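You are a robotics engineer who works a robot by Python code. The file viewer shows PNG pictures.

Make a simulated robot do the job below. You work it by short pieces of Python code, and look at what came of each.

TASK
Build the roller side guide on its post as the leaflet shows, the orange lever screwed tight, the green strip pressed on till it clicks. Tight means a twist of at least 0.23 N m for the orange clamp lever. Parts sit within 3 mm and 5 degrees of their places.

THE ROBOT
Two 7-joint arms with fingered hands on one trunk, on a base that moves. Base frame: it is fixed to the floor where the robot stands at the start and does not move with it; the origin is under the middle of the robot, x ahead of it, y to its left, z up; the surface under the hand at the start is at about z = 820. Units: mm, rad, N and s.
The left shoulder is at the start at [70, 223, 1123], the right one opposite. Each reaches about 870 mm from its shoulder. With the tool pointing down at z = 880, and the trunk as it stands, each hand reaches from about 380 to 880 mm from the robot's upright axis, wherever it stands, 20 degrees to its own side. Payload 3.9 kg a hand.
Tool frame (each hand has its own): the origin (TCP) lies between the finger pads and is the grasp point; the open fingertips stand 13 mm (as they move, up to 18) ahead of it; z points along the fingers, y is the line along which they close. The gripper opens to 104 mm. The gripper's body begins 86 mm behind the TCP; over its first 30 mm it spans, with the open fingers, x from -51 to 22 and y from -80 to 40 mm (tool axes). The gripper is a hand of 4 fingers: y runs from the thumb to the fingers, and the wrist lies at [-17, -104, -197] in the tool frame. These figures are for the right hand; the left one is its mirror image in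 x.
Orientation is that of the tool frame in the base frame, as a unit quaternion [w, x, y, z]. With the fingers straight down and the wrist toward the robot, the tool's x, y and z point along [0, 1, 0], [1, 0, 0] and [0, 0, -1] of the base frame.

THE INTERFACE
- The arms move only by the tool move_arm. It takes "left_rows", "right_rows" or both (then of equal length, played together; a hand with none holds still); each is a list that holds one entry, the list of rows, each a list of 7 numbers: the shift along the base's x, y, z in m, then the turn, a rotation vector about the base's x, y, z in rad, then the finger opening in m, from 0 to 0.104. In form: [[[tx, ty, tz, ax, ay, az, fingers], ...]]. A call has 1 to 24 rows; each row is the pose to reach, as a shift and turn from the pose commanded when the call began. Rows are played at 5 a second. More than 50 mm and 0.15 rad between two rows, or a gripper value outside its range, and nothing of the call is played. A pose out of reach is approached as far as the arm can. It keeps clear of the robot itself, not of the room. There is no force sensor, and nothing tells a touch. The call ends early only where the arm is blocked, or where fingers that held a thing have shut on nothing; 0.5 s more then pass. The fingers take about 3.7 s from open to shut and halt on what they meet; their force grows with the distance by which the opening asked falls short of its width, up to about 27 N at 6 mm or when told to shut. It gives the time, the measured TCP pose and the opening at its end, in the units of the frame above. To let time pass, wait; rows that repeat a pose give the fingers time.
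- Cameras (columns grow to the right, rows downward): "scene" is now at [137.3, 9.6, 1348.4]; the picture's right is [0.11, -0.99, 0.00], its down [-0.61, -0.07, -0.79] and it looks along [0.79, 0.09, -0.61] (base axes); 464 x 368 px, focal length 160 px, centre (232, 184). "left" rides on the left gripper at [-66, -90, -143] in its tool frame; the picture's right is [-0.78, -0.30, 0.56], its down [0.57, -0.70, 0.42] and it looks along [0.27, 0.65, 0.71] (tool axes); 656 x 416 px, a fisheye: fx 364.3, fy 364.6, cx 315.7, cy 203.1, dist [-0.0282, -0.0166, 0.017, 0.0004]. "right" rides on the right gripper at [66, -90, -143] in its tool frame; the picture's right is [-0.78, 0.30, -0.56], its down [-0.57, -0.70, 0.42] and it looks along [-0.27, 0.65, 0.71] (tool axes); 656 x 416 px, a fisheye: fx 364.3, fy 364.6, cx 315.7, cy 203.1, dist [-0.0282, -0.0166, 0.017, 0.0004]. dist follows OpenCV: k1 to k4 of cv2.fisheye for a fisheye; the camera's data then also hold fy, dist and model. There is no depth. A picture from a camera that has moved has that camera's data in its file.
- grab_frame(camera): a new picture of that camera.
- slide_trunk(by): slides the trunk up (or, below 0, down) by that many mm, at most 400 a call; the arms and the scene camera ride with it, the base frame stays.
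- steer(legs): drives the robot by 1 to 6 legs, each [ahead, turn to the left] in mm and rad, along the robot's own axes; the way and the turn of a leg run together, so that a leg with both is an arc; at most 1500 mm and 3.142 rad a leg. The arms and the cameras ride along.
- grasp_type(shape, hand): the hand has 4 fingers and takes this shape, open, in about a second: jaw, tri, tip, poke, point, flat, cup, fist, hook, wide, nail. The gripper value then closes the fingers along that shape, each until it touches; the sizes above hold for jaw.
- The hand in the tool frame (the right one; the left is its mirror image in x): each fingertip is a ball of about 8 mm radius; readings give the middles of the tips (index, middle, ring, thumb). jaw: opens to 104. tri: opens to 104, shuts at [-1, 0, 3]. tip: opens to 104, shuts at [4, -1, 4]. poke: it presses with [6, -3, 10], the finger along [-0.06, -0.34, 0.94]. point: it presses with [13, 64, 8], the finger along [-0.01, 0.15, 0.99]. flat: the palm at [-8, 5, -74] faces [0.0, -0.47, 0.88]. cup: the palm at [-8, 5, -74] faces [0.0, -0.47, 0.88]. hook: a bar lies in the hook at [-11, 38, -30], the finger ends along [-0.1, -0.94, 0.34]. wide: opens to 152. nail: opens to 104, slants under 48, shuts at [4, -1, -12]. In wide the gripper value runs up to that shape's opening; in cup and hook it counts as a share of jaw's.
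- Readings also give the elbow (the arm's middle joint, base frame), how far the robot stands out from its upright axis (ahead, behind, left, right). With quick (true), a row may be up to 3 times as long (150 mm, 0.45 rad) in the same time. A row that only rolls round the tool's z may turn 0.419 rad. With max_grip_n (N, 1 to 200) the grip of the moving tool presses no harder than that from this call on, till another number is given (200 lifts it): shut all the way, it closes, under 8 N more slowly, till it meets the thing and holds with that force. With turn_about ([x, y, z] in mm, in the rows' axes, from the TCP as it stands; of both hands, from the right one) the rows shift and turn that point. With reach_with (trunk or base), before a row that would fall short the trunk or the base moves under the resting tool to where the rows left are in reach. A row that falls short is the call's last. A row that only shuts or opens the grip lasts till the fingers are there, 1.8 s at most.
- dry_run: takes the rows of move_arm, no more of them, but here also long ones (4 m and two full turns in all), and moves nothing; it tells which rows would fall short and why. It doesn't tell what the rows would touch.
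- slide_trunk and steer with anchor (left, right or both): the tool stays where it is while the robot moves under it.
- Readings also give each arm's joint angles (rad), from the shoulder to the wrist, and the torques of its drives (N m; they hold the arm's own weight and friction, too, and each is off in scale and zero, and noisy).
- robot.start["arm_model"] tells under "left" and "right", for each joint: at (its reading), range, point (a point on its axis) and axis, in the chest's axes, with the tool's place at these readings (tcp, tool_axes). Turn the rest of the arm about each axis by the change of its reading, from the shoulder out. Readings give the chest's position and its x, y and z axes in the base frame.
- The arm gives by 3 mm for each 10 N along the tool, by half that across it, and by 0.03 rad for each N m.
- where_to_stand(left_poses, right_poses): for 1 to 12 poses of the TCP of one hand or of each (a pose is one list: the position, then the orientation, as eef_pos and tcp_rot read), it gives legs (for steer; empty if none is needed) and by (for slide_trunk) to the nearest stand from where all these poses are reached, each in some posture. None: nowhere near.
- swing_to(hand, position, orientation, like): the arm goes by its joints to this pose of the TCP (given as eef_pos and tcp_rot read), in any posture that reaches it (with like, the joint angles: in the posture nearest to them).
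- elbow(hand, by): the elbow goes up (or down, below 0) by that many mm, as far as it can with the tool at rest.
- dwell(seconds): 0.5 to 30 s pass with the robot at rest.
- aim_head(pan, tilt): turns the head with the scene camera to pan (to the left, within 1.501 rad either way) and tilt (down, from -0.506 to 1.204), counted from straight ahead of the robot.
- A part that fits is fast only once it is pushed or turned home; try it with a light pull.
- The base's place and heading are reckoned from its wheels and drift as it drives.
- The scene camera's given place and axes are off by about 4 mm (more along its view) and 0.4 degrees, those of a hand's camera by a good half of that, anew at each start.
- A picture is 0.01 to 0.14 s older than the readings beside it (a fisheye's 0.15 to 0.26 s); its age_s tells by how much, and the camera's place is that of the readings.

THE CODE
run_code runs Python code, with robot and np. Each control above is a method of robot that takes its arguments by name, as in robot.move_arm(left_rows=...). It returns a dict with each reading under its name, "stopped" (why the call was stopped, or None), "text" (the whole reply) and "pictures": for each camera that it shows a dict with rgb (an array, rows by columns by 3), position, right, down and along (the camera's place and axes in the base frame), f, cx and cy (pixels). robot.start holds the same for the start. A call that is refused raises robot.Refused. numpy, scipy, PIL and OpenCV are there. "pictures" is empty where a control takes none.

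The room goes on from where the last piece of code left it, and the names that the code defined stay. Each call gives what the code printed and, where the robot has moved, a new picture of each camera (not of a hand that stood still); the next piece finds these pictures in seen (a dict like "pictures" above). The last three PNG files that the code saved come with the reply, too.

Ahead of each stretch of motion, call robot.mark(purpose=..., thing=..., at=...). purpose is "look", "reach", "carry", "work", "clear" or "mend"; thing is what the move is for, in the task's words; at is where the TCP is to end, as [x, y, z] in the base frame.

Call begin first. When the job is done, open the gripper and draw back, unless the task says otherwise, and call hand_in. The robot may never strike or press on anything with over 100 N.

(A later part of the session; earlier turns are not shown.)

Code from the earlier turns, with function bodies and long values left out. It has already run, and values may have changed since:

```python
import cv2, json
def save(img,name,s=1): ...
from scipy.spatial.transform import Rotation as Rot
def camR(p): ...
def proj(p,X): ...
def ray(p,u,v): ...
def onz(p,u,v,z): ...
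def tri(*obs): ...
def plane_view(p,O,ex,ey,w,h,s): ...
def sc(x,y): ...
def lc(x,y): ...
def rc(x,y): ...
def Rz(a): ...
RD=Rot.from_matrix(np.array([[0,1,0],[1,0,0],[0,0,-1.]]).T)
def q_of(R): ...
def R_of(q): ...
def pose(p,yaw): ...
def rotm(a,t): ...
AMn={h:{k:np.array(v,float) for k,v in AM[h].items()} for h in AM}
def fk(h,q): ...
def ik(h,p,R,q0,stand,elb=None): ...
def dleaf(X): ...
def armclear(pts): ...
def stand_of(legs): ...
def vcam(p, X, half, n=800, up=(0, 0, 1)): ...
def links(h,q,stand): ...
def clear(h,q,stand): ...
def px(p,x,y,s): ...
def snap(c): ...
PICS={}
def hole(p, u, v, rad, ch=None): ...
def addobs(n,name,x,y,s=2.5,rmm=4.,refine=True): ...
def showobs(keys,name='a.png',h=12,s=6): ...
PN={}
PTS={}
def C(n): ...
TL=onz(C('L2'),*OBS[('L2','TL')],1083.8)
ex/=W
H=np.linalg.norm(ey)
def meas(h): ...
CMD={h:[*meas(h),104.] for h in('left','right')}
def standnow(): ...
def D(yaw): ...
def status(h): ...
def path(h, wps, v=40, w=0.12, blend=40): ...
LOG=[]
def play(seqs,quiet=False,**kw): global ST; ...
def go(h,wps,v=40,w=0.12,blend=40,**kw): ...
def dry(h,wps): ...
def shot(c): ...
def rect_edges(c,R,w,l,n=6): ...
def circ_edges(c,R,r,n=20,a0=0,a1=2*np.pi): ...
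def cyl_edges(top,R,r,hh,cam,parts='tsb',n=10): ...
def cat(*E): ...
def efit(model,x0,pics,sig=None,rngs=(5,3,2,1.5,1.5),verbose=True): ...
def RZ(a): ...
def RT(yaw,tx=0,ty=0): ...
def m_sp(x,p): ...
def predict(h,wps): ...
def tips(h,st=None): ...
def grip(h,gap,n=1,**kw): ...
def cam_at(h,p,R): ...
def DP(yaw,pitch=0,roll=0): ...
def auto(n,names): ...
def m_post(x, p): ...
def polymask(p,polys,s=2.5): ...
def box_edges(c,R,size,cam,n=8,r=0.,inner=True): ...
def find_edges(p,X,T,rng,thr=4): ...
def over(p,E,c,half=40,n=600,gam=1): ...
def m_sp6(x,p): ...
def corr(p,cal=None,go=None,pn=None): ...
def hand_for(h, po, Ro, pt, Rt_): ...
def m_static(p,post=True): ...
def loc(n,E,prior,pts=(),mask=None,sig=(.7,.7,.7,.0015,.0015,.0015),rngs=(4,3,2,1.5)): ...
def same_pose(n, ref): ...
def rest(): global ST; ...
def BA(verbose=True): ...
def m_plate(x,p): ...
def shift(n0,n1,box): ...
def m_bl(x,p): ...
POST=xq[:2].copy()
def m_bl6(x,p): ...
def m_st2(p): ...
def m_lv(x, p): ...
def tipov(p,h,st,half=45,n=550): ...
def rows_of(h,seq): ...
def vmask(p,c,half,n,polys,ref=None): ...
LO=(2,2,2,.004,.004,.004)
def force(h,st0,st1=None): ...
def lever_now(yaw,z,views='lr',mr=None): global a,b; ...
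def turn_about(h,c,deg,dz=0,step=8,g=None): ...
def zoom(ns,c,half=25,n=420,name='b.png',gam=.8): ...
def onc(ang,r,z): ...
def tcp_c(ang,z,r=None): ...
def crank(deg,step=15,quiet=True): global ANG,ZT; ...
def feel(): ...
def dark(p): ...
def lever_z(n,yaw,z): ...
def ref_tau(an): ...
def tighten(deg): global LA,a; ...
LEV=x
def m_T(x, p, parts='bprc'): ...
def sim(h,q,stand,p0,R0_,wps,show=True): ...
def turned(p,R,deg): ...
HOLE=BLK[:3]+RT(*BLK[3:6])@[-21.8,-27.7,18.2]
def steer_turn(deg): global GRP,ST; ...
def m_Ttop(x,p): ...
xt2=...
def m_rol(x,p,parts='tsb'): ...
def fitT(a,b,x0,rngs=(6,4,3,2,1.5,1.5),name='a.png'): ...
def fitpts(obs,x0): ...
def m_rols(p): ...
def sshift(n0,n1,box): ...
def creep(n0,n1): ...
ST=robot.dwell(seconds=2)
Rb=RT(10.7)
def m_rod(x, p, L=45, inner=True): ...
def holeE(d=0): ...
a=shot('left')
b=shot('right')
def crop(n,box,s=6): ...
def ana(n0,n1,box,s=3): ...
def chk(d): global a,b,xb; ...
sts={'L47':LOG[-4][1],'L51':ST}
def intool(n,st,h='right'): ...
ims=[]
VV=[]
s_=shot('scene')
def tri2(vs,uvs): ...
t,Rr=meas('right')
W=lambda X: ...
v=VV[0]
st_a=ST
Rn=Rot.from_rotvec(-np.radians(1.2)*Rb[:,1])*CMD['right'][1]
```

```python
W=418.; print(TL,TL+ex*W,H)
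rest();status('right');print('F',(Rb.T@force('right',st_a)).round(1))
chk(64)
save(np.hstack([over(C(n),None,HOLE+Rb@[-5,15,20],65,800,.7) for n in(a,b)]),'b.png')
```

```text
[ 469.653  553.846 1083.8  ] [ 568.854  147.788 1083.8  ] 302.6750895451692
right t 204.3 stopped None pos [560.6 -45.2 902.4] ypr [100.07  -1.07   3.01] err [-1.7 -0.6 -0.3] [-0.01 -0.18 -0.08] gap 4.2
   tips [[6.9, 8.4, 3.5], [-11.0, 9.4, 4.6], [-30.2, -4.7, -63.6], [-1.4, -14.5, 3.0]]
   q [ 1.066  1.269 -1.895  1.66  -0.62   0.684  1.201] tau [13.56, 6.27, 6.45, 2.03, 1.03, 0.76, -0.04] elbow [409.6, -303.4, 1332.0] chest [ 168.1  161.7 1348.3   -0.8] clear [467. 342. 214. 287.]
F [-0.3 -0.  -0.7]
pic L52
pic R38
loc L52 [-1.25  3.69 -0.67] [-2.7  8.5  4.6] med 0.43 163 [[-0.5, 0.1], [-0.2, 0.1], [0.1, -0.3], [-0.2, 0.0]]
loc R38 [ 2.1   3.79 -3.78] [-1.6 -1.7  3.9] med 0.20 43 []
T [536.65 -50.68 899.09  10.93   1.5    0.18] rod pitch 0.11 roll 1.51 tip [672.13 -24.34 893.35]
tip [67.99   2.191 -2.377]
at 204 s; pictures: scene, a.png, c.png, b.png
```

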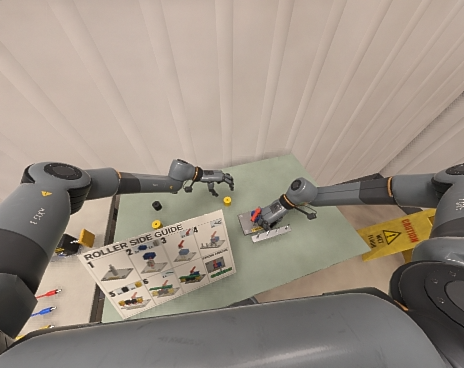

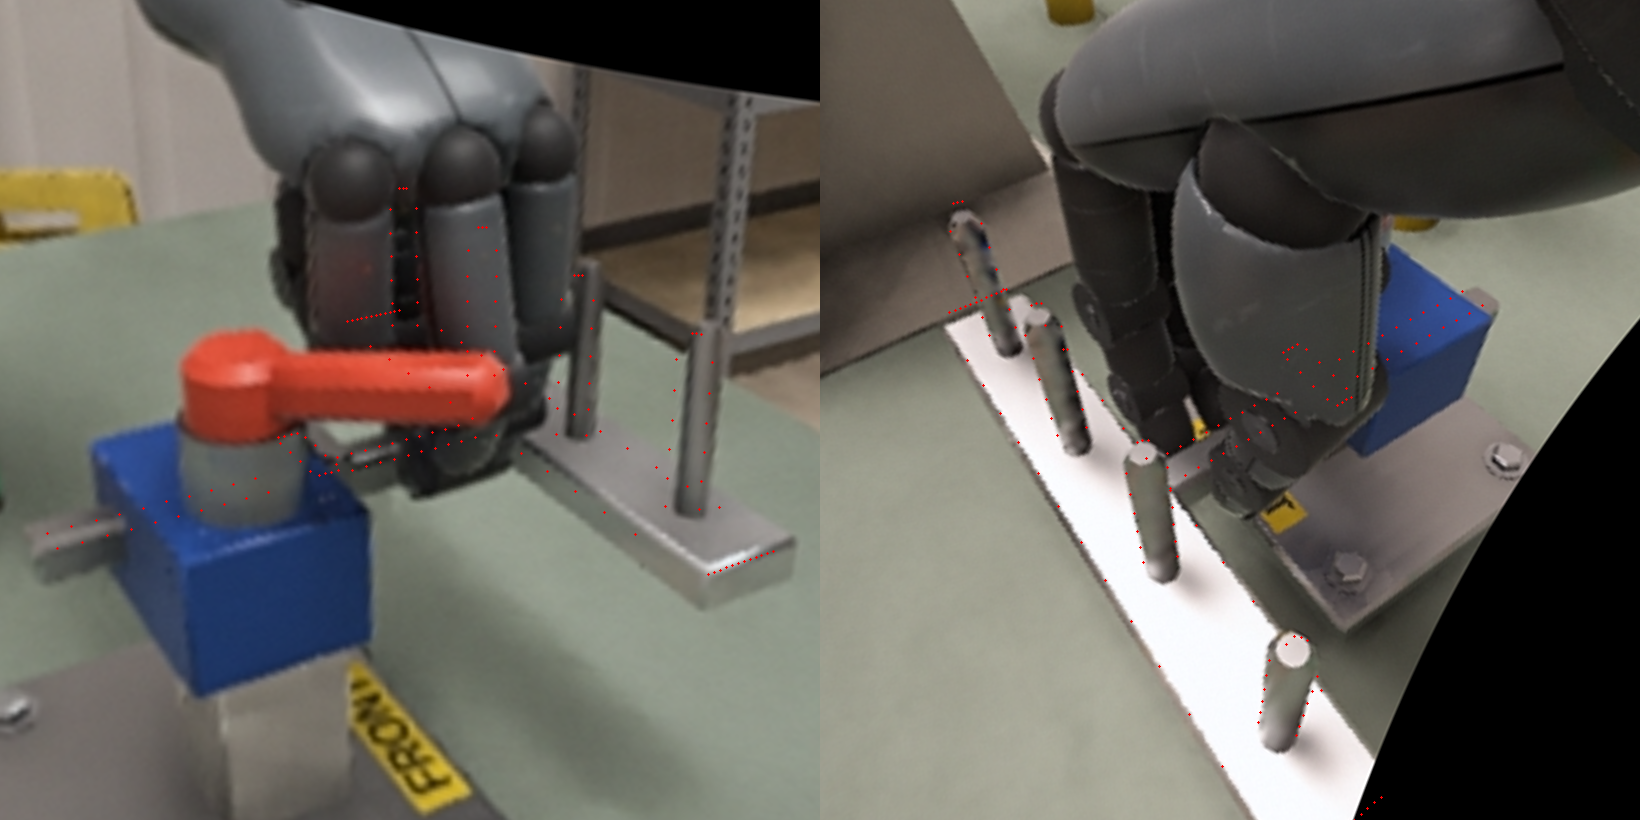

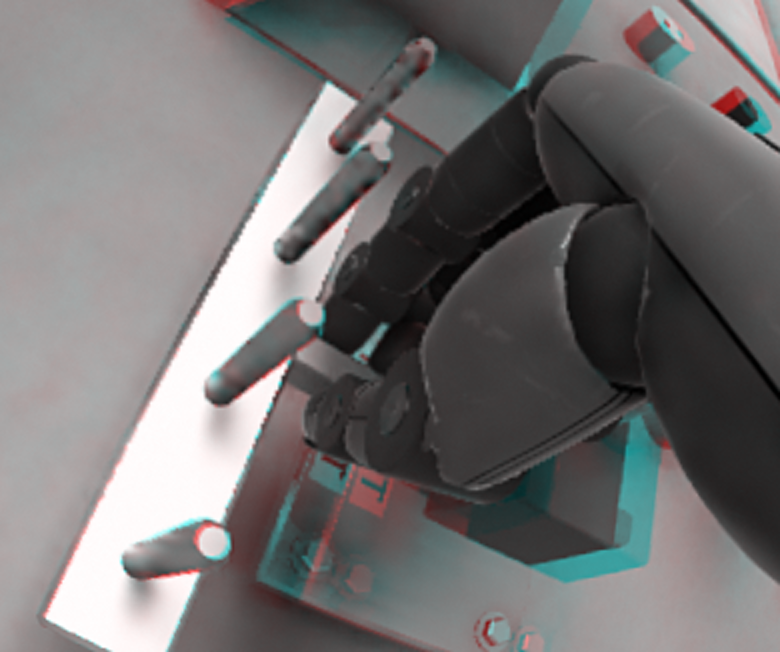

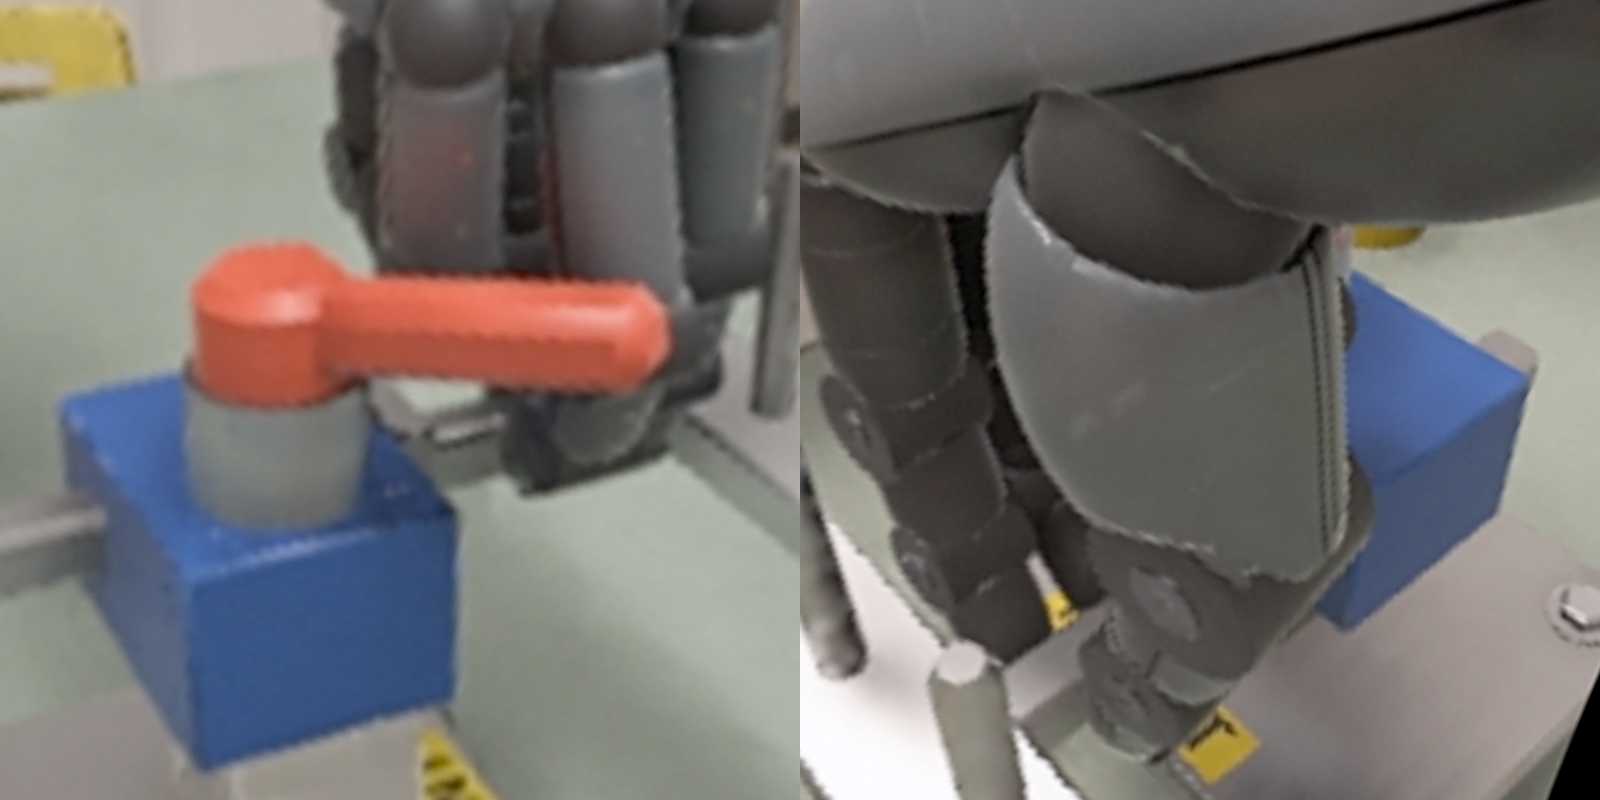

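```python
def m_Tin(x,p,parts='bp'):
    # x: depth of the tip past the block's face, y, z of the axis at the block's middle, yaw, pitch, roll
    R=(Rz(10.7+x[3])*Rot.from_euler('y',-x[4],degrees=True)*Rot.from_euler('x',x[5],degrees=True)).as_matrix()
    o=HOLE+Rb@[21.7,x[1],x[2]]+R@[x[0]-21.7-138,0,6];rv=np.degrees((Rot.from_matrix(R)*Rz(10.7+x[3]).inv()).as_rotvec())
    return np.array([*o,10.7+x[3],rv[0],rv[1],*xt2[6:]])
def e_Tin(x,p):
    y=m_Tin(x,p);R=RT(*y[3:6]);o=y[:3];cam=p['position']
    X,T=box_edges(o+R@[128,0,-6],R,[20,11.5,11.5],cam,n=6,r=1.5,inner=False)
    Xb,Tb=m_T(y,p,'b')
    return cat((X,T*(((X-o)@R[:,0])>120)[:,None]),(Xb,Tb*(((Xb-o)@R[:,1])>25)[:,None]),cyl_edges(o+R@[0,66,44],R,3.85,44,cam,'s',8),cyl_edges(o+R@[0,22,44],R,3.85,44,cam,'s',8))
print(efit(e_Tin,[65,0,0,0,0,0],[C(a)],sig=[9,.3,.3,.3,.5,.5],rngs=(3,2,1.5)))
st_b=ST
go('right',[(CMD['right'][0]+Rb@[8,0,0],None,None)],v=2,blend=1);rest();status('right');print('F',(Rb.T@force('right',st_b)).round(1))
a0,b0=a,b;a=shot('left');b=shot('right');pa=loc(a,m_st2,same_pose(a,'L47'),pts=['s1','s2','s3','s4'],rngs=(3,2,1.5))
xi=efit(e_Tin,[70,0,0,0,0,0],[C(a)],sig=[9,.3,.3,.3,.5,.5],rngs=(3,2,1.5))
save(over(pa,e_Tin(xi,pa),HOLE+Rb@[-5,20,10],110,1000,.8),'a.png');save(ana(b0,b,(130,90,520,416),2),'c.png');save(ana(a0,a,(400,10,640,200),4),'b.png')
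```

```text
fit [64.05  0.14 -0.27  0.06 -0.1  -0.01] sd [0.19 0.23 0.21 0.22 0.28 0.38] med px 0.22 n 74
[64.045  0.143 -0.273  0.056 -0.104 -0.009]
right t 205.6 stopped None pos [567.7 -45.  902.4] ypr [100.06  -1.2    3.23] err [-2.4 -1.9 -0.3] [ 0.08  0.06 -0.08] gap 4.2
   tips [[6.9, 8.4, 3.5], [-11.0, 9.4, 4.6], [-30.2, -4.7, -63.6], [0.1, -15.1, 2.8]]
   q [ 1.07   1.251 -1.89   1.637 -0.613  0.698  1.204] tau [15.0, 5.78, 8.12, 0.82, 1.31, -0.11, -0.11] elbow [412.2, -299.7, 1327.1] chest [ 168.4  161.2 1349.6   -0.8] clear [467. 342. 214. 286.]
right t 206.1 stopped None pos [567.8 -44.9 902.4] ypr [100.06  -1.2    3.23] err [-2.3 -1.8 -0.3] [ 0.08  0.06 -0.08] gap 4.2
   tips [[6.9, 8.4, 3.5], [-11.0, 9.4, 4.6], [-30.2, -4.7, -63.6], [0.1, -15.1, 2.8]]
   q [ 1.07   1.251 -1.89   1.637 -0.613  0.698  1.204] tau [15.3, 6.02, 8.4, 0.81, 1.22, -0.16, -0.08] elbow [412.2, -299.7, 1327.1] chest [ 168.6  161.2 1349.6   -0.8] clear [467. 342. 214. 286.]
F [-4.3 -0.2  0.9]
pic L53
pic R39
loc L53 [-0.81  3.76 -0.71] [-2.9  9.3  4.4] med 0.44 155 [[-0.3, 0.2], [-0.3, 0.2], [-0.0, -0.1], [0.2, -0.1]]
fit [69.49 -0.03 -0.53  0.13 -0.57 -0.02] sd [0.2  0.24 0.22 0.22 0.29 0.38] med px 0.24 n 74
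at 206 s; pictures: scene, right, a.png, c.png, b.png
```

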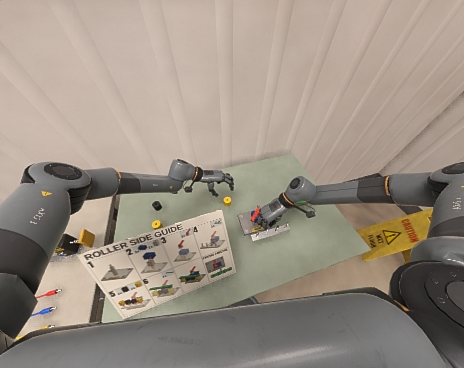

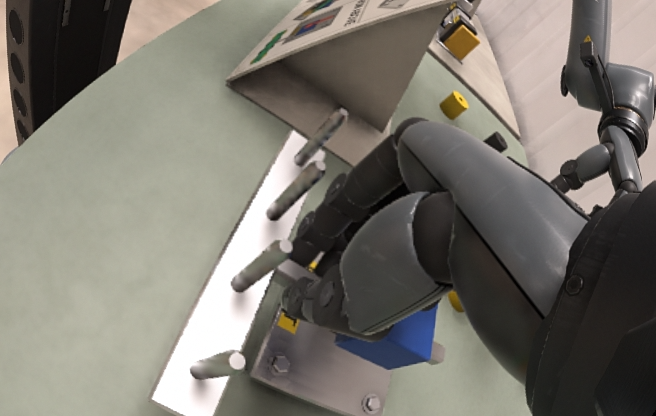

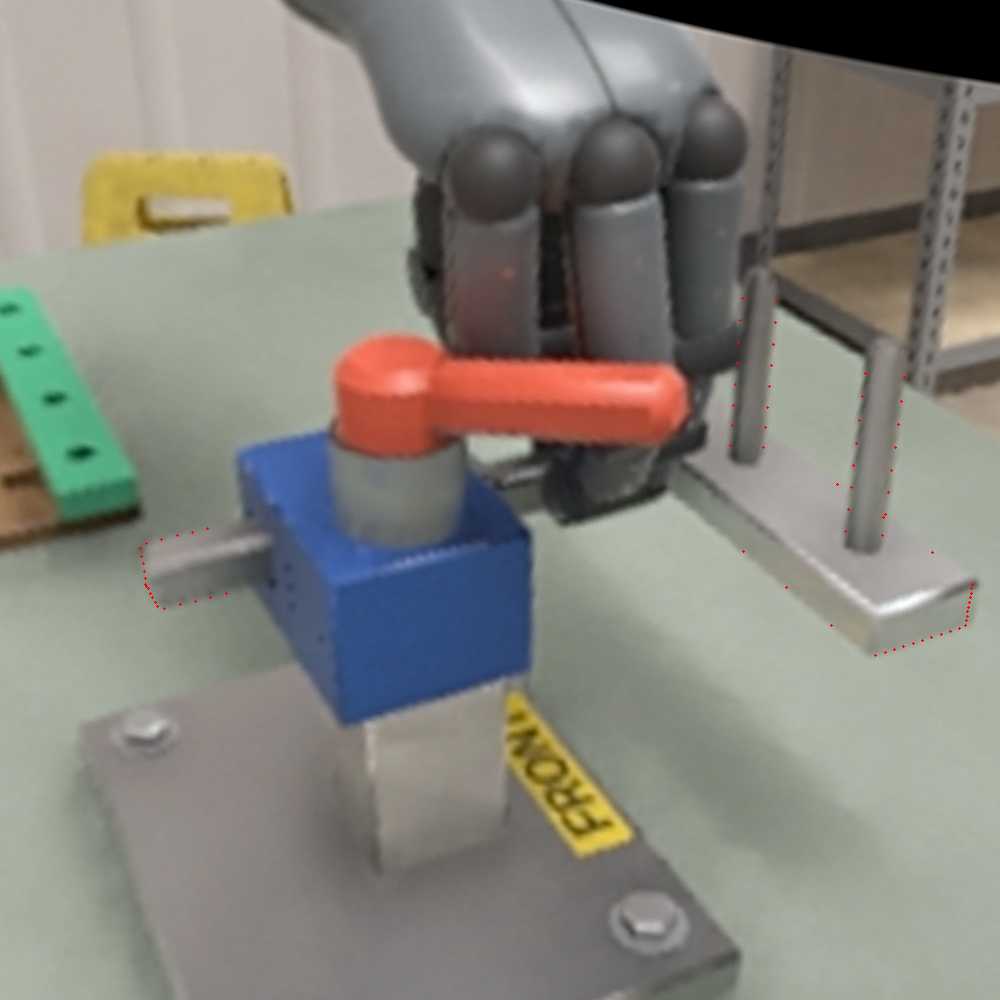

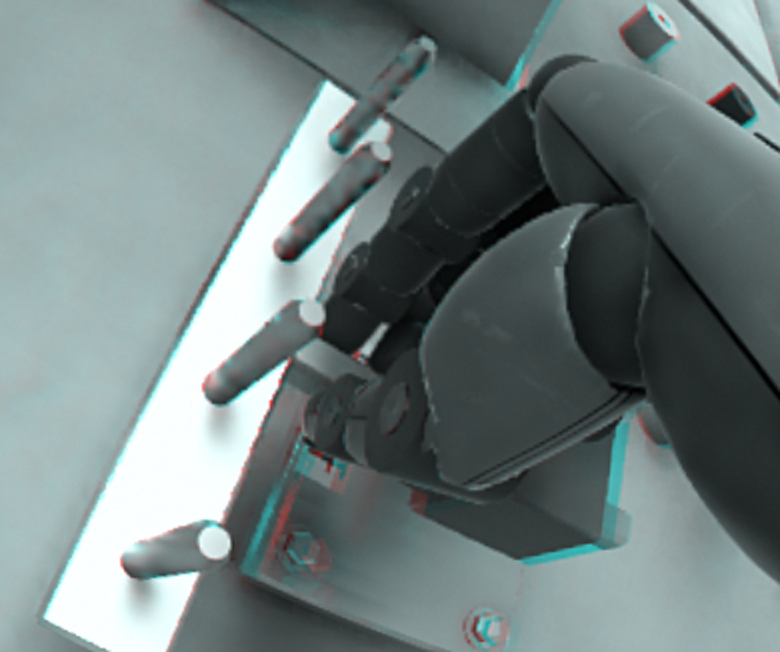

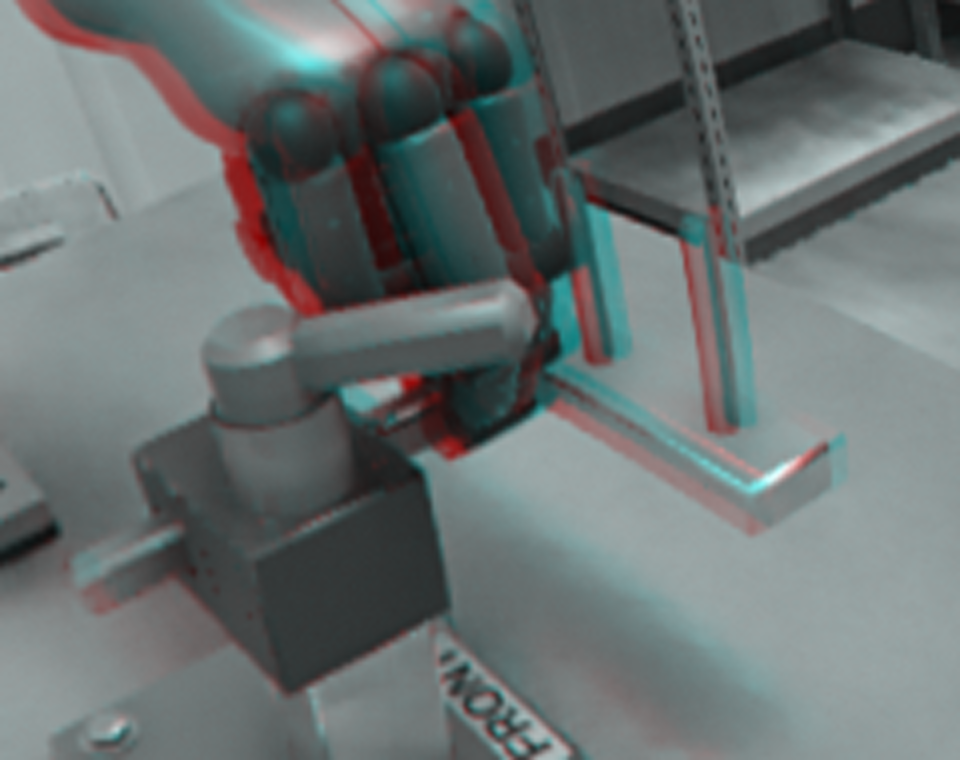

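```python
s0=standnow();qR=np.array(ST['right_joint angles']);qL=np.array(ST['left_joint angles'])
print(AMn['left']['range'].round(2).tolist());print({k:v.round() for k,v in links('left',qL,s0).items()});print({k:v.round() for k,v in links('right',qR,s0).items()})
for h,q0,k,yaws in(('right',qR,'b1',(10,25,40)),('left',qL,'b1',(-35,-20,-5,10)),('left',qL,'y1',(-70,-40,-10,10)),('right',qR,'y1',(10,30,60)),('left',qL,'b2',(-60,-40,-20,0)),('left',qL,'y2',(-90,-70,-50))):
    for dz in(0,-60,-120):
        out=[]
        for yaw in yaws:
            st=s0+[0,0,dz,0];q,e,pts=ik(h,PTS[k]-[0,0,8],D(yaw),q0,st,elb=1400)
            out.append('%d: e%.0f q4 %.2f cl %d'%(yaw,e,q[3],clear(h,q,st).min()))
        print(h,k,dz,' | '.join(out))
```

```text
[[-1.15, 2.97], [-0.4, 2.57], [-2.57, 2.57], [0.03, 2.51], [-2.86, 2.86], [-2.01, 2.01], [-3.0, 3.0]]
{'sh': array([ 261.,  378., 1364.]), 'el': array([ 529.,  470., 1296.]), 'f0': array([ 606.,  435., 1221.]), 'f1': array([ 722.,  322., 1055.]), 'wr': array([ 757.,  295., 1098.]), 'cam': array([ 673.,  249., 1069.]), 'palm': array([ 746.,  184., 1032.]), 'tcp': array([740., 128., 951.])}
{'sh': array([ 253.,  -60., 1360.]), 'el': array([ 413., -301., 1329.]), 'f0': array([ 483., -284., 1242.]), 'f1': array([ 598., -195., 1062.]), 'wr': array([ 614., -146., 1096.]), 'cam': array([ 527., -146., 1048.]), 'palm': array([578., -70., 997.]), 'tcp': array([568., -45., 903.])}
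right b1 0 10: e13 q4 0.39 cl 140 | 25: e18 q4 0.37 cl 154 | 40: e31 q4 0.35 cl 207
right b1 -60 10: e1 q4 0.76 cl 160 | 25: e2 q4 0.58 cl 170 | 40: e11 q4 0.33 cl 214
right b1 -120 10: e1 q4 1.01 cl 171 | 25: e1 q4 0.86 cl 175 | 40: e2 q4 0.60 cl 229
left b1 0 -35: e42 q4 0.37 cl 95 | -20: e37 q4 0.37 cl 86 | -5: e38 q4 0.36 cl 79 | 10: e44 q4 0.36 cl 73
left b1 -60 -35: e20 q4 0.37 cl 85 | -20: e15 q4 0.39 cl 82 | -5: e15 q4 0.39 cl 78 | 10: e21 q4 0.38 cl 70
left b1 -120 -35: e4 q4 0.44 cl 82 | -20: e2 q4 0.59 cl 96 | -5: e2 q4 0.60 cl 89 | 10: e5 q4 0.47 cl 68
left y1 0 -70: e0 q4 1.18 cl 104 | -40: e0 q4 1.07 cl 108 | -10: e0 q4 1.32 cl 65 | 10: e0 q4 1.31 cl 36
left y1 -60 -70: e0 q4 1.39 cl 105 | -40: e0 q4 1.27 cl 108 | -10: e0 q4 1.52 cl 66 | 10: e0 q4 1.51 cl 37
left y1 -120 -70: e0 q4 1.53 cl 105 | -40: e0 q4 1.43 cl 108 | -10: e0 q4 1.67 cl 64 | 10: e0 q4 1.65 cl 33
right y1 0 10: e0 q4 1.43 cl 113 | 30: e0 q4 1.25 cl 107 | 60: e1 q4 1.37 cl 136
right y1 -60 10: e0 q4 1.62 cl 113 | 30: e0 q4 1.46 cl 107 | 60: e1 q4 1.53 cl 136
right y1 -120 10: e0 q4 1.77 cl 113 | 30: e0 q4 1.63 cl 107 | 60: e1 q4 1.69 cl 136
left b2 0 -60: e0 q4 1.05 cl 153 | -40: e0 q4 1.34 cl 138 | -20: e1 q4 1.30 cl 97 | 0: e0 q4 1.30 cl 147
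left b2 -60 -60: e0 q4 1.24 cl 150 | -40: e0 q4 1.52 cl 132 | -20: e1 q4 1.46 cl 106 | 0: e0 q4 1.52 cl 130
left b2 -120 -60: e0 q4 1.36 cl 142 | -40: e0 q4 1.61 cl 120 | -20: e1 q4 1.62 cl 104 | 0: e0 q4 1.72 cl 106
left y2 0 -90: e0 q4 1.33 cl 125 | -70: e0 q4 1.55 cl 90 | -50: e0 q4 1.75 cl 69
left y2 -60 -90: e0 q4 1.47 cl 122 | -70: e0 q4 1.67 cl 88 | -50: e0 q4 1.92 cl 63
left y2 -120 -90: e0 q4 1.57 cl 117 | -70: e0 q4 1.74 cl 88 | -50: e0 q4 1.97 cl 45
at 206 s; pictures: none, as the robot has not moved
```

```python
def pcam(h,pos,R):
    s=1 if h=='right' else -1;p=dict(C('R39' if h=='right' else 'L53'));M=R.as_matrix()
    p['position']=np.array(pos,float)+M@[66*s,-90,-143]
    A=np.array([[-.78,.30*s,-.56*s],[-.57*s,-.70,.42],[-.27*s,.65,.71]]);u,_,vt=np.linalg.svd(A);A=u@vt
    p['right'],p['down'],p['along']=[M@r for r in A];return p
TC=HOLE+Rb@[-68.3,0,6];PIN=[TC+Rb@[0,y,0] for y in(66,22,-22,-66)];print(np.round(PIN,1))
UP=np.array([0,0,1.])
for pos,yaw in(([665,-170,930],100),([660,-150,960],90),([640,-160,950],80),([660,-130,975],90)):
    p=pcam('right',pos,D(yaw));print(pos,yaw,p['position'].round(),[proj(p,P+UP*z).round().tolist() for P in(PIN[0],PIN[3]) for z in(0,46,85)],proj(p,HOLE).round())
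for yaw in(-30,-15,0,10):
    print('yaw',yaw)
    q=sim('left',qL,s0,CMD['left'][0],CMD['left'][1],[(PTS['y1']+UP*30,D(-50),None),(PTS['y1']-UP*8,None,None)],show=False)
    q=sim('left',q,s0,PTS['y1']-UP*8,D(-50),[(PTS['y1']+UP*40,None,None),([680,30,1010],D(-30),None),(PIN[0]+UP*105,D(yaw),None),(PIN[0]+UP*28,None,None)])
    p=pcam('left',PIN[0]+UP*82,D(yaw));print([proj(p,P+UP*z).round().tolist() for P in(PIN[0],PIN[3]) for z in(0,46)],proj(p,HOLE).round())
```

```text
[[ 526.4   13.1  901.7]
 [ 534.5  -30.2  901.7]
 [ 542.7  -73.4  901.7]
 [ 550.9 -116.7  901.7]]
[665, -170, 930] 100 [ 616. -270. 1073.] [[273.0, 31.0], [300.0, -5.0], [327.0, -38.0], [196.0, 105.0], [224.0, 55.0], [257.0, 2.0]] [306. 117.]
[660, -150, 960] 90 [ 594. -240. 1103.] [[213.0, 53.0], [235.0, 14.0], [258.0, -22.0], [144.0, 162.0], [160.0, 118.0], [182.0, 69.0]] [255. 144.]
[640, -160, 950] 80 [ 559. -237. 1093.] [[202.0, 45.0], [225.0, 4.0], [249.0, -35.0], [158.0, 173.0], [179.0, 129.0], [205.0, 77.0]] [262. 135.]
[660, -130, 975] 90 [ 594. -220. 1118.] [[195.0, 75.0], [215.0, 36.0], [237.0, -1.0], [123.0, 194.0], [134.0, 156.0], [148.0, 111.0]] [237. 169.]
yaw -30
sim left min [148.  57.  57.  67.] end [162. 116. 113. 187.] q [ 1.51  0.26 -2.09  1.96  0.36 -1.08  2.11] elbow [ 548.  347. 1326.] err 0.0
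[[387.0, 306.0], [355.0, 291.0], [445.0, 141.0], [425.0, 104.0]] [349. 206.]
yaw -15
sim left min [148.  57.  57.  67.] end [163. 132. 121. 205.] q [ 1.52  0.18 -2.07  1.93  0.51 -1.25  2.29] elbow [ 544.  323. 1323.] err 0.0
[[387.0, 306.0], [355.0, 291.0], [485.0, 150.0], [470.0, 111.0]] [375. 193.]
yaw 0
sim left min [148.  58.  58.  67.] end [163. 144. 128. 220.] q [ 1.52  0.1  -2.02  1.89  0.68 -1.4   2.46] elbow [ 538.  301. 1317.] err 0.0
[[387.0, 306.0], [355.0, 291.0], [523.0, 171.0], [515.0, 132.0]] [403. 186.]
yaw 10
sim left min [148.  57.  57.  67.] end [163. 150. 132. 229.] q [ 1.51  0.05 -1.99  1.84  0.79 -1.48  2.56] elbow [ 533.  289. 1311.] err 0.0
[[387.0, 306.0], [355.0, 291.0], [545.0, 192.0], [542.0, 155.0]] [423. 185.]
at 206 s; pictures: none, as the robot has not moved
```

```python
for pos,R_ in(([665,-150,980],DP(90,15,0)),([670,-150,980],DP(95,15,0)),([660,-150,985],DP(85,12,0))):
    p=pcam('right',pos,R_);print(pos,p['position'].round(),[proj(p,P+UP*z).round().tolist() for P in(PIN[0],PIN[3]) for z in(0,46,85)],proj(p,HOLE).round())
    predict('right',[(CMD['right'][0]+[-6,0,75],None,None),(pos,R_,None)])
for via in([([740,100,950],D(-72),None),([640,0,1030],D(-50),None)],[([745,90,940],D(-72),None),([660,-10,1030],D(-55),None)],[([745,100,960],D(-74),None),([650,20,1040],D(-55),None)]):
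    q=sim('left',qL,s0,CMD['left'][0],CMD['left'][1],[(PTS['y1']+UP*30,D(-72),None),(PTS['y1']-UP*8,None,None)])
    q=sim('left',q,s0,PTS['y1']-UP*8,D(-72),[(PTS['y1']+UP*30,None,None),*via,(PIN[0]+UP*105,D(-25),None),(PIN[0]+UP*28,None,None)])
```

```text
[665, -150, 980] [ 599. -274. 1095.] [[172.0, 106.0], [194.0, 68.0], [216.0, 33.0], [114.0, 199.0], [134.0, 151.0], [159.0, 101.0]] [215. 189.]
pred right min clear [468. 342. 213. 287.] end [468. 486. 360. 422.] q [ 1.01  1.33 -1.75  1.28 -0.22  1.1   0.94] elbow [ 393. -314. 1334.] err 0.0
[670, -150, 980] [ 615. -279. 1095.] [[185.0, 108.0], [208.0, 71.0], [230.0, 37.0], [120.0, 189.0], [141.0, 142.0], [166.0, 93.0]] [221. 189.]
pred right min clear [467. 342. 213. 287.] end [467. 487. 362. 429.] q [ 1.03  1.27 -1.76  1.19 -0.24  1.2   0.91] elbow [ 407. -304. 1328.] err 0.0
[660, -150, 985] [ 584. -262. 1106.] [[162.0, 102.0], [183.0, 63.0], [204.0, 27.0], [112.0, 208.0], [129.0, 164.0], [150.0, 116.0]] [210. 185.]
pred right min clear [468. 342. 213. 287.] end [468. 478. 353. 410.] q [ 1.02  1.41 -1.75  1.41 -0.24  0.98  1.01] elbow [ 379. -322. 1350.] err 0.0
sim left min [142. 124. 170. 112.] end [142. 124. 178. 129.] q [ 1.31  0.35 -2.22  0.99  0.24  0.28  1.38] elbow [ 537.  393. 1274.] err 0.0
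sim left min [160.  95.  95.  61.] end [202. 129. 116. 194.] q [ 1.73  0.13 -2.21  1.96  0.47 -1.02  2.39] elbow [ 541.  294. 1377.] err 0.0
sim left min [142. 124. 170. 112.] end [142. 124. 178. 129.] q [ 1.31  0.35 -2.22  0.99  0.24  0.28  1.38] elbow [ 537.  393. 1274.] err 0.0
sim left min [160. 104. 104.  68.] end [208. 130. 116. 194.] q [ 1.76  0.11 -2.22  1.96  0.48 -1.    2.42] elbow [ 538.  287. 1385.] err 0.0
sim left min [142. 124. 170. 112.] end [142. 124. 178. 129.] q [ 1.31  0.35 -2.22  0.99  0.24  0.28  1.38] elbow [ 537.  393. 1274.] err 0.0
sim left min [160. 112. 112.  70.] end [205. 130. 116. 194.] q [ 1.75  0.12 -2.21  1.96  0.48 -1.01  2.4 ] elbow [ 540.  290. 1381.] err 0.0
at 206 s; pictures: none, as the robot has not moved
```

```python
RW=([665,-150,980],DP(90,15,0))
robot.mark(purpose='clear',thing='pin arm',at=RW[0])
p0=CMD['right'][0].copy()
grip('right',22.)
print(ST['right_finger_gap'])
if ST['right_finger_gap']>16:
    sr=path('right',[(p0+Rb@[-3.5,0,12],None,None),(p0+Rb@[-3.5,0,80],None,24.),(RW[0],RW[1],56.)],v=30,blend=15)
    play({'right':sr})
    robot.mark(purpose='reach',thing='yellow roller',at=(PTS['y1']-UP*8).round(1).tolist())
    go('left',[(PTS['y1']+[2,-3,32],D(-72),None)],v=25,w=.1)
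    rest();a=shot('left');b=shot('right')
    pb=loc(b,m_st2,np.zeros(6),sig=LO,rngs=(6,4,3,2,1.5))
    save(np.hstack([over(pb,cat(m_st2(pb),m_T(m_Tin(xi,pb),pb)),HOLE+Rb@[-20,0,0],110,800,.8),over(pb,None,HOLE+Rb@[-5,0,0],25,800,.8)]),'a.png')
```

```text
right t 207.7 stopped None pos [570.4 -43.6 902.4] ypr [99.96 -0.95  3.02] err [ 0.3 -0.5 -0.3] [-0.13 -0.19 -0.19] gap 22.1
   tips [[8.5, 19.2, 3.3], [-11.0, 18.5, 3.5], [-29.7, -7.9, -53.5], [-0.2, -19.7, 3.0]]
   q [ 1.072  1.25  -1.89   1.634 -0.613  0.698  1.204] tau [12.88, 6.54, 5.81, 1.57, 0.75, 0.54, -0.06] elbow [415.2, -300.0, 1329.6] chest [ 169.1  161.4 1349.    -0.8] clear [466. 342. 214. 286.]
22.1
right t 210.1 stopped None pos [ 664.5 -150.1  980. ] ypr [ 89.91 -15.4   -0.22] err [-0.5 -0.1  0. ] [ 0.4  -0.21 -0.14] gap 54.4
   tips [[9.9, 35.8, 4.3], [-11.1, 36.4, 3.9], [-29.7, -7.9, -53.5], [0.5, -35.6, 3.5]]
   q [ 1.004  1.33  -1.747  1.278 -0.206  1.108  0.927] tau [13.48, 7.96, 6.64, -0.93, 0.99, 0.67, 0.01] elbow [392.5, -314.3, 1332.1] chest [ 169.8  161.7 1350.4   -0.8] clear [467. 487. 362. 424.]
left t 211.7 stopped None pos [751.8 109.8 889. ] ypr [-71.81  -0.06  -0.36] err [-0.4 -0.9  0.2] [-0.17  0.32  0.19] gap 61.2
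   tips [[-9.4, 38.2, 4.0], [11.7, 38.3, 3.8], [30.5, -7.7, -53.8], [0.4, -39.0, 2.8]]
   q [ 1.415  0.414 -2.229  1.121  0.211  0.262  1.452] tau [19.95, 5.45, 6.6, -3.03, 0.29, 0.21, 0.1] elbow [549.5, 401.7, 1311.8] chest [ 169.8  161.4 1350.4   -0.8] clear [178. 145. 172. 111.]
pic L54
pic R40
loc R40 [-0.16  1.96 -0.58] [ 0.2 -0.5 -0.9] med 0.26 160 []
at 212 s; pictures: scene, right, left, a.png
```

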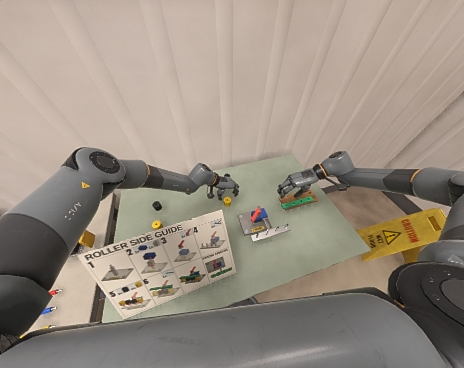

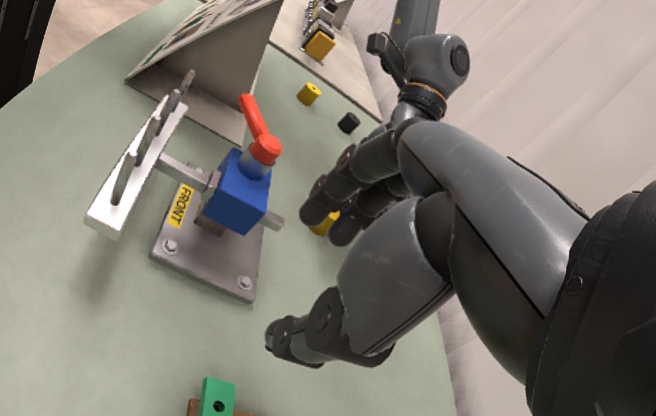

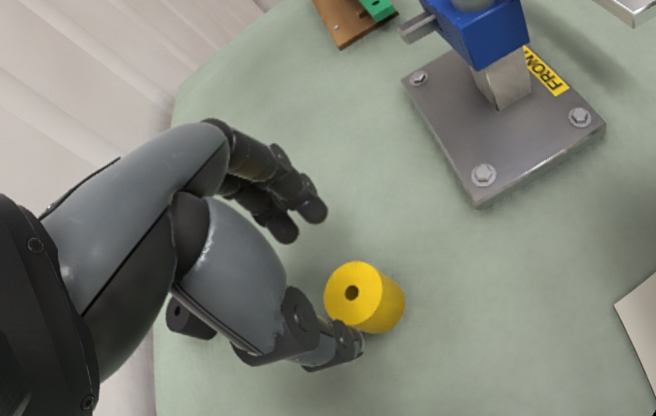

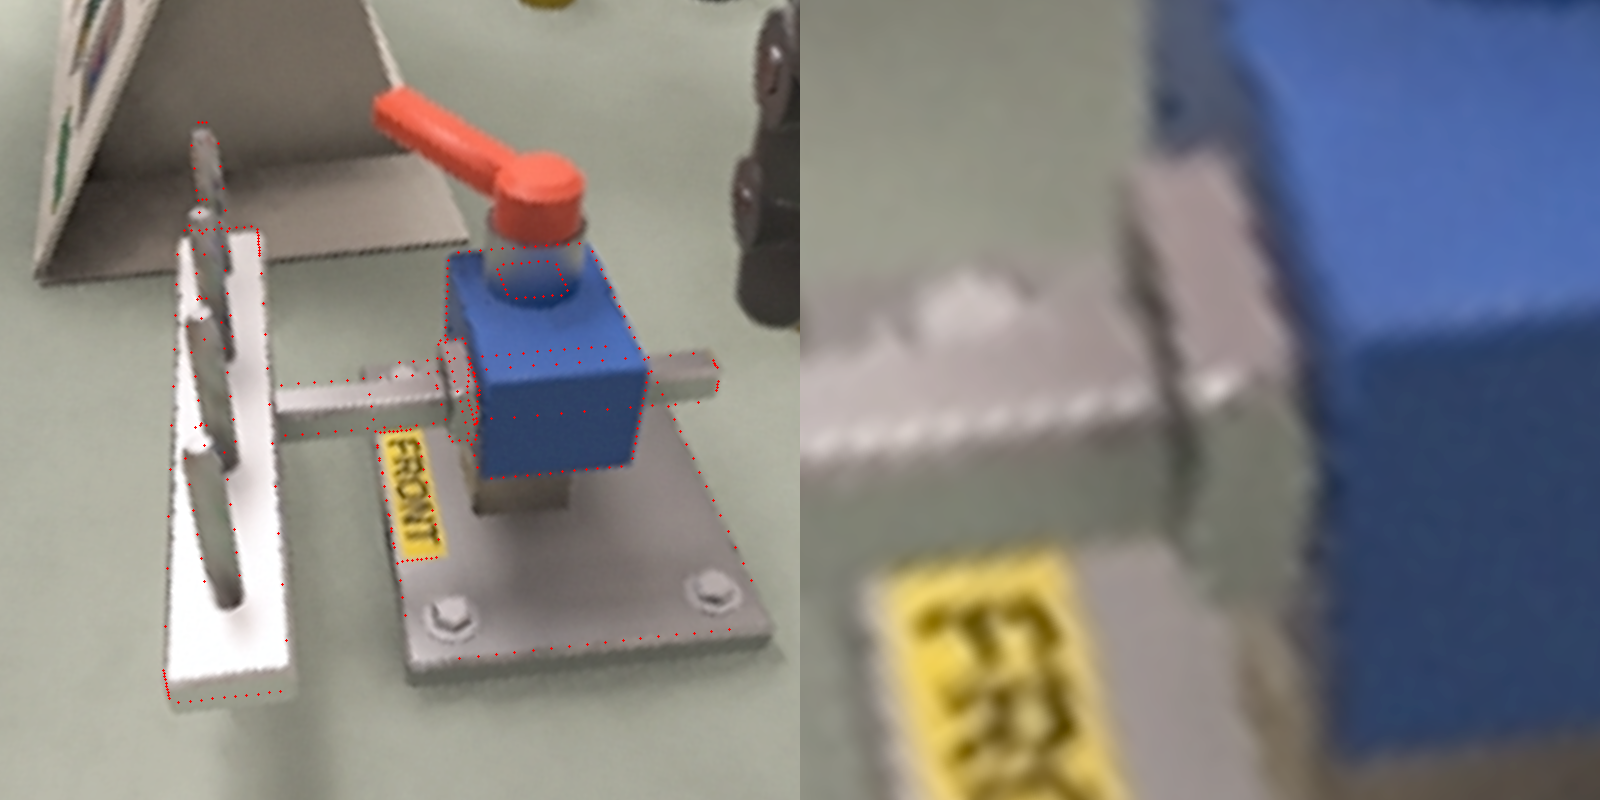

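```python
pa=loc(a,m_st2,PN['L53'],pts=['s1','y1'],sig=LO,rngs=(5,4,3,2,1.5))
eT=lambda x,p:m_T(m_Tin(x,p),p)
xi2=efit(eT,[69.5,0,0,0,.5,0],[pa,pb],sig=[9,.3,.3,.5,1,1],rngs=(3,2,1.5,1.5))
xT=m_Tin(xi2,None);RT_=RT(*xT[3:6]);PIN=[xT[:3]+RT_@[0,y,0] for y in(66,22,-22,-66)];print(np.round(PIN,1),RT_[:,2])
save(np.hstack([over(pb,eT(xi2,pb),HOLE+Rb@[-20,0,0],110,900,.8),over(pa,eT(xi2,pa),HOLE+Rb@[-20,30,0],110,900,.8)]),'a.png')
praw=corr(PICS[a],pn=np.zeros(6))
def fit_rol(p,c,mask=None):
    q=polymask(p,mask) if mask else p
    x=efit(m_rol,[c[0],c[1],821.4,0,0,18.9,35.7,4.4],[q],sig=[20,20,.7,.01,.01,.05,.05,.1],rngs=(8,5,3,2,1.5))
    save(over(p,m_rol(x,p),x[:3]+UP*20,40,600,.7),'b.png');return x
xy1=fit_rol(praw,PTS['y1']+[2,-3,0])
```

```text
loc L54 [-0.15  1.01  0.27] [-0.9  6.6  3.6] med 0.30 136 [[-0.4, 4.5], [-2.5, 0.0]]
fit [70.01 -0.21 -0.48  0.22  1.15  0.43] sd [0.07 0.1  0.08 0.06 0.07 0.12] med px 0.37 n 196
[[ 526.4   12.5  899.9]
 [ 534.8  -30.7  899.6]
 [ 543.1  -73.9  899.3]
 [ 551.4 -117.1  899. ]] [-0.018 -0.011  1.   ]
fit [749.7  112.87 821.33   0.    -0.    18.9   35.7    4.38] sd [0.21 0.16 0.44 0.01 0.01 0.04 0.05 0.07] med px 0.14 n 67
at 212 s; pictures: a.png, b.png
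```

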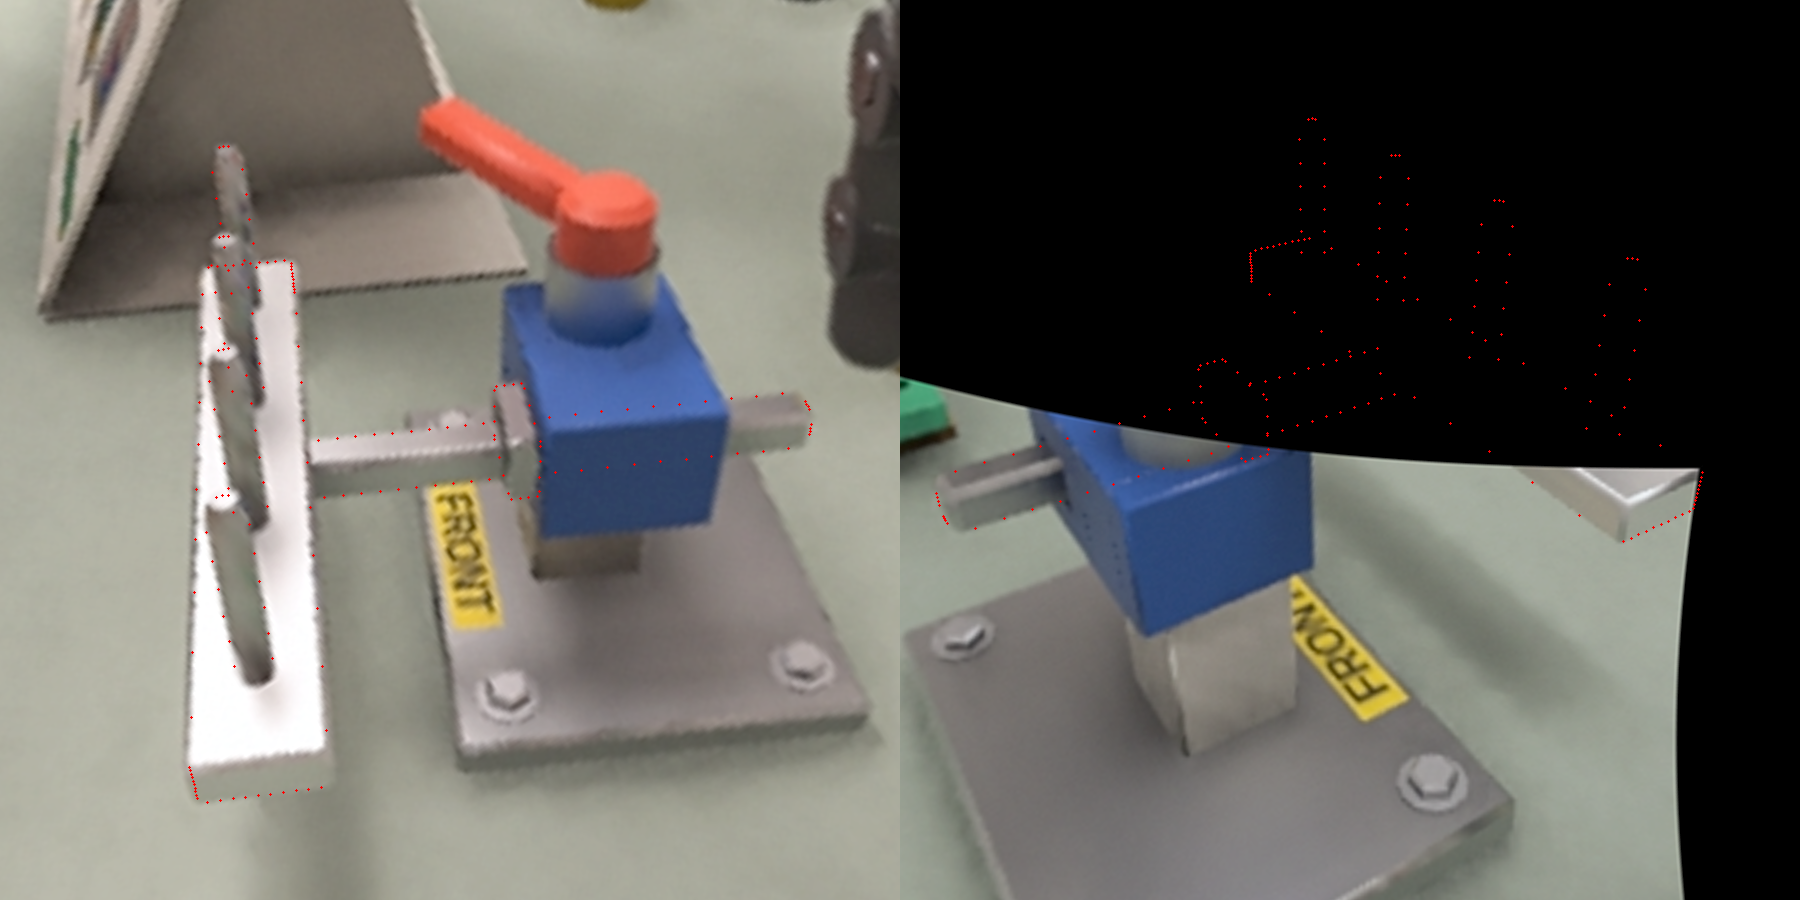

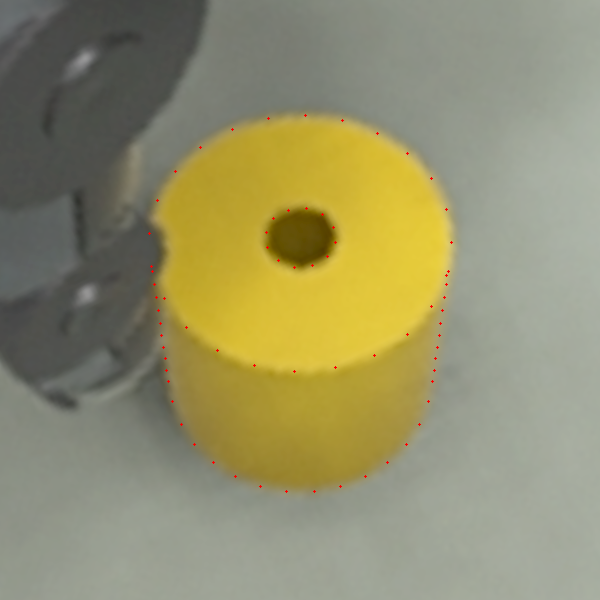

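```python
Rg=D(-72);pg=np.array([xy1[0],xy1[1],848.])-Rg.apply([.8,1,0])+[.2,.5,0]
robot.mark(purpose='reach',thing='yellow roller',at=pg.round(1).tolist())
go('left',[(pg+UP*22,Rg,58.),(pg,Rg,50.)],v=12,blend=6,quiet=True)
grip('left',20.,max_grip_n=12);rest();status('left');a=shot('left');st_g=ST
```

```text
left t 214.9 stopped None pos [748.3 112.9 847.7] ypr [-71.81  -0.21  -0.15] err [-0.5 -1.2 -0.3] [-0.24  0.08  0.19] gap 29.0
   tips [[-10.0, 22.0, 3.9], [10.6, 23.3, 3.8], [30.2, -6.9, -58.4], [-0.1, -23.1, 3.2]]
   q [ 1.3    0.351 -2.21   0.986  0.22   0.281  1.389] tau [18.31, 4.22, 5.94, -3.16, 0.22, 0.3, 0.1] elbow [534.7, 395.3, 1274.7] chest [ 169.8  161.5 1350.4   -0.8] clear [141. 123. 179. 129.]
left t 215.4 stopped None pos [748.3 113.  847.5] ypr [-71.81  -0.21  -0.15] err [-0.5 -1.1 -0.5] [-0.24  0.08  0.19] gap 29.6
   tips [[-10.0, 22.0, 3.9], [10.6, 23.3, 3.8], [29.9, -5.8, -62.8], [-0.1, -23.1, 3.2]]
   q [ 1.299  0.351 -2.21   0.986  0.22   0.281  1.389] tau [18.52, 4.43, 6.18, -3.45, 0.35, 0.42, 0.09] elbow [534.7, 395.3, 1274.7] chest [ 169.8  161.6 1350.4   -0.8] clear [140. 123. 179. 129.]
pic L55
at 215 s; pictures: scene, left
```

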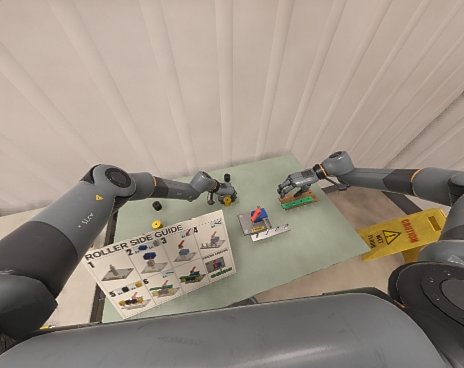

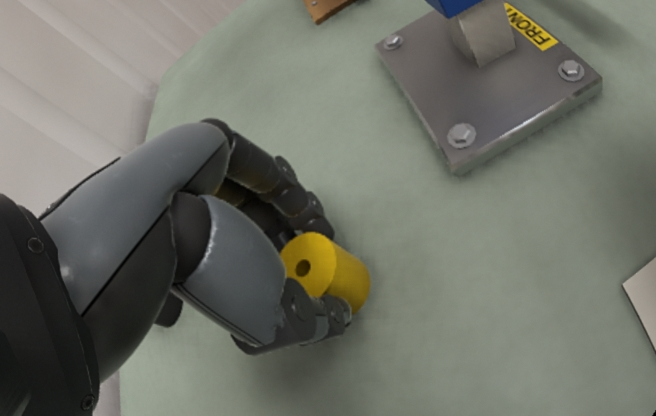

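```python
MLR=[[(170,190),(215,195),(250,215),(278,245),(288,275),(303,283),(312,297),(335,293),(350,300),(355,318),(340,342),(240,358),(170,300)],[(205,118),(260,145),(300,180),(337,228),(333,241),(318,231),(300,232),(280,247),(215,195)]]
def rolT(n,h,x0=None,mask=None,sig=None,zb=None,name='b.png',rngs=(4,3,2,1.5)):
    # the held roller, in a frame that rides with the hand (as if the hand were at the origin, pointing down, yaw 0)
    st=PST[n];p=corr(PICS[n],pn=np.zeros(6));R=(R_of(st[h+'_tcp_rot'])*RD.inv()).as_matrix();t=np.array(st[h+'_eef_pos'])
    p['position']=R.T@(p['position']-t)
    for k in('right','down','along'):p[k]=R.T@np.array(p[k])
    x=efit(m_rol,x0,[polymask(p,mask,1)],sig=sig,rngs=rngs)
    save(over(p,m_rol(x,p),x[:3]+UP*20,40,600,.6),name);return x
PST={a:ST}
hy=rolT(a,'left',[1,.5,821.4-847.5,0,0,18.9,35.7,4.4],MLR,[9,9,.5,.3,.3,.05,.05,.1])
wp=[(pg+UP*35,None,None),([745,100,960],D(-74),None),([650,20,1040],D(-55),None),(PIN[0]+UP*100,D(-25),None),(PIN[0]+UP*(46+26+8),None,None)]
predict('left',wp)
```

```text
fit [  2.19   2.37 -25.66   0.18   0.34  18.91  35.71   4.47] sd [0.27 0.17 0.38 0.19 0.23 0.05 0.05 0.07] med px 0.14 n 43
pred left min clear [160. 110. 110.  72.] end [250. 157. 130. 214.] q [ 1.86  0.2  -2.14  2.08  0.56 -1.02  2.37] elbow [ 539.  300. 1423.] err 0.0
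at 215 s; pictures: b.png
```

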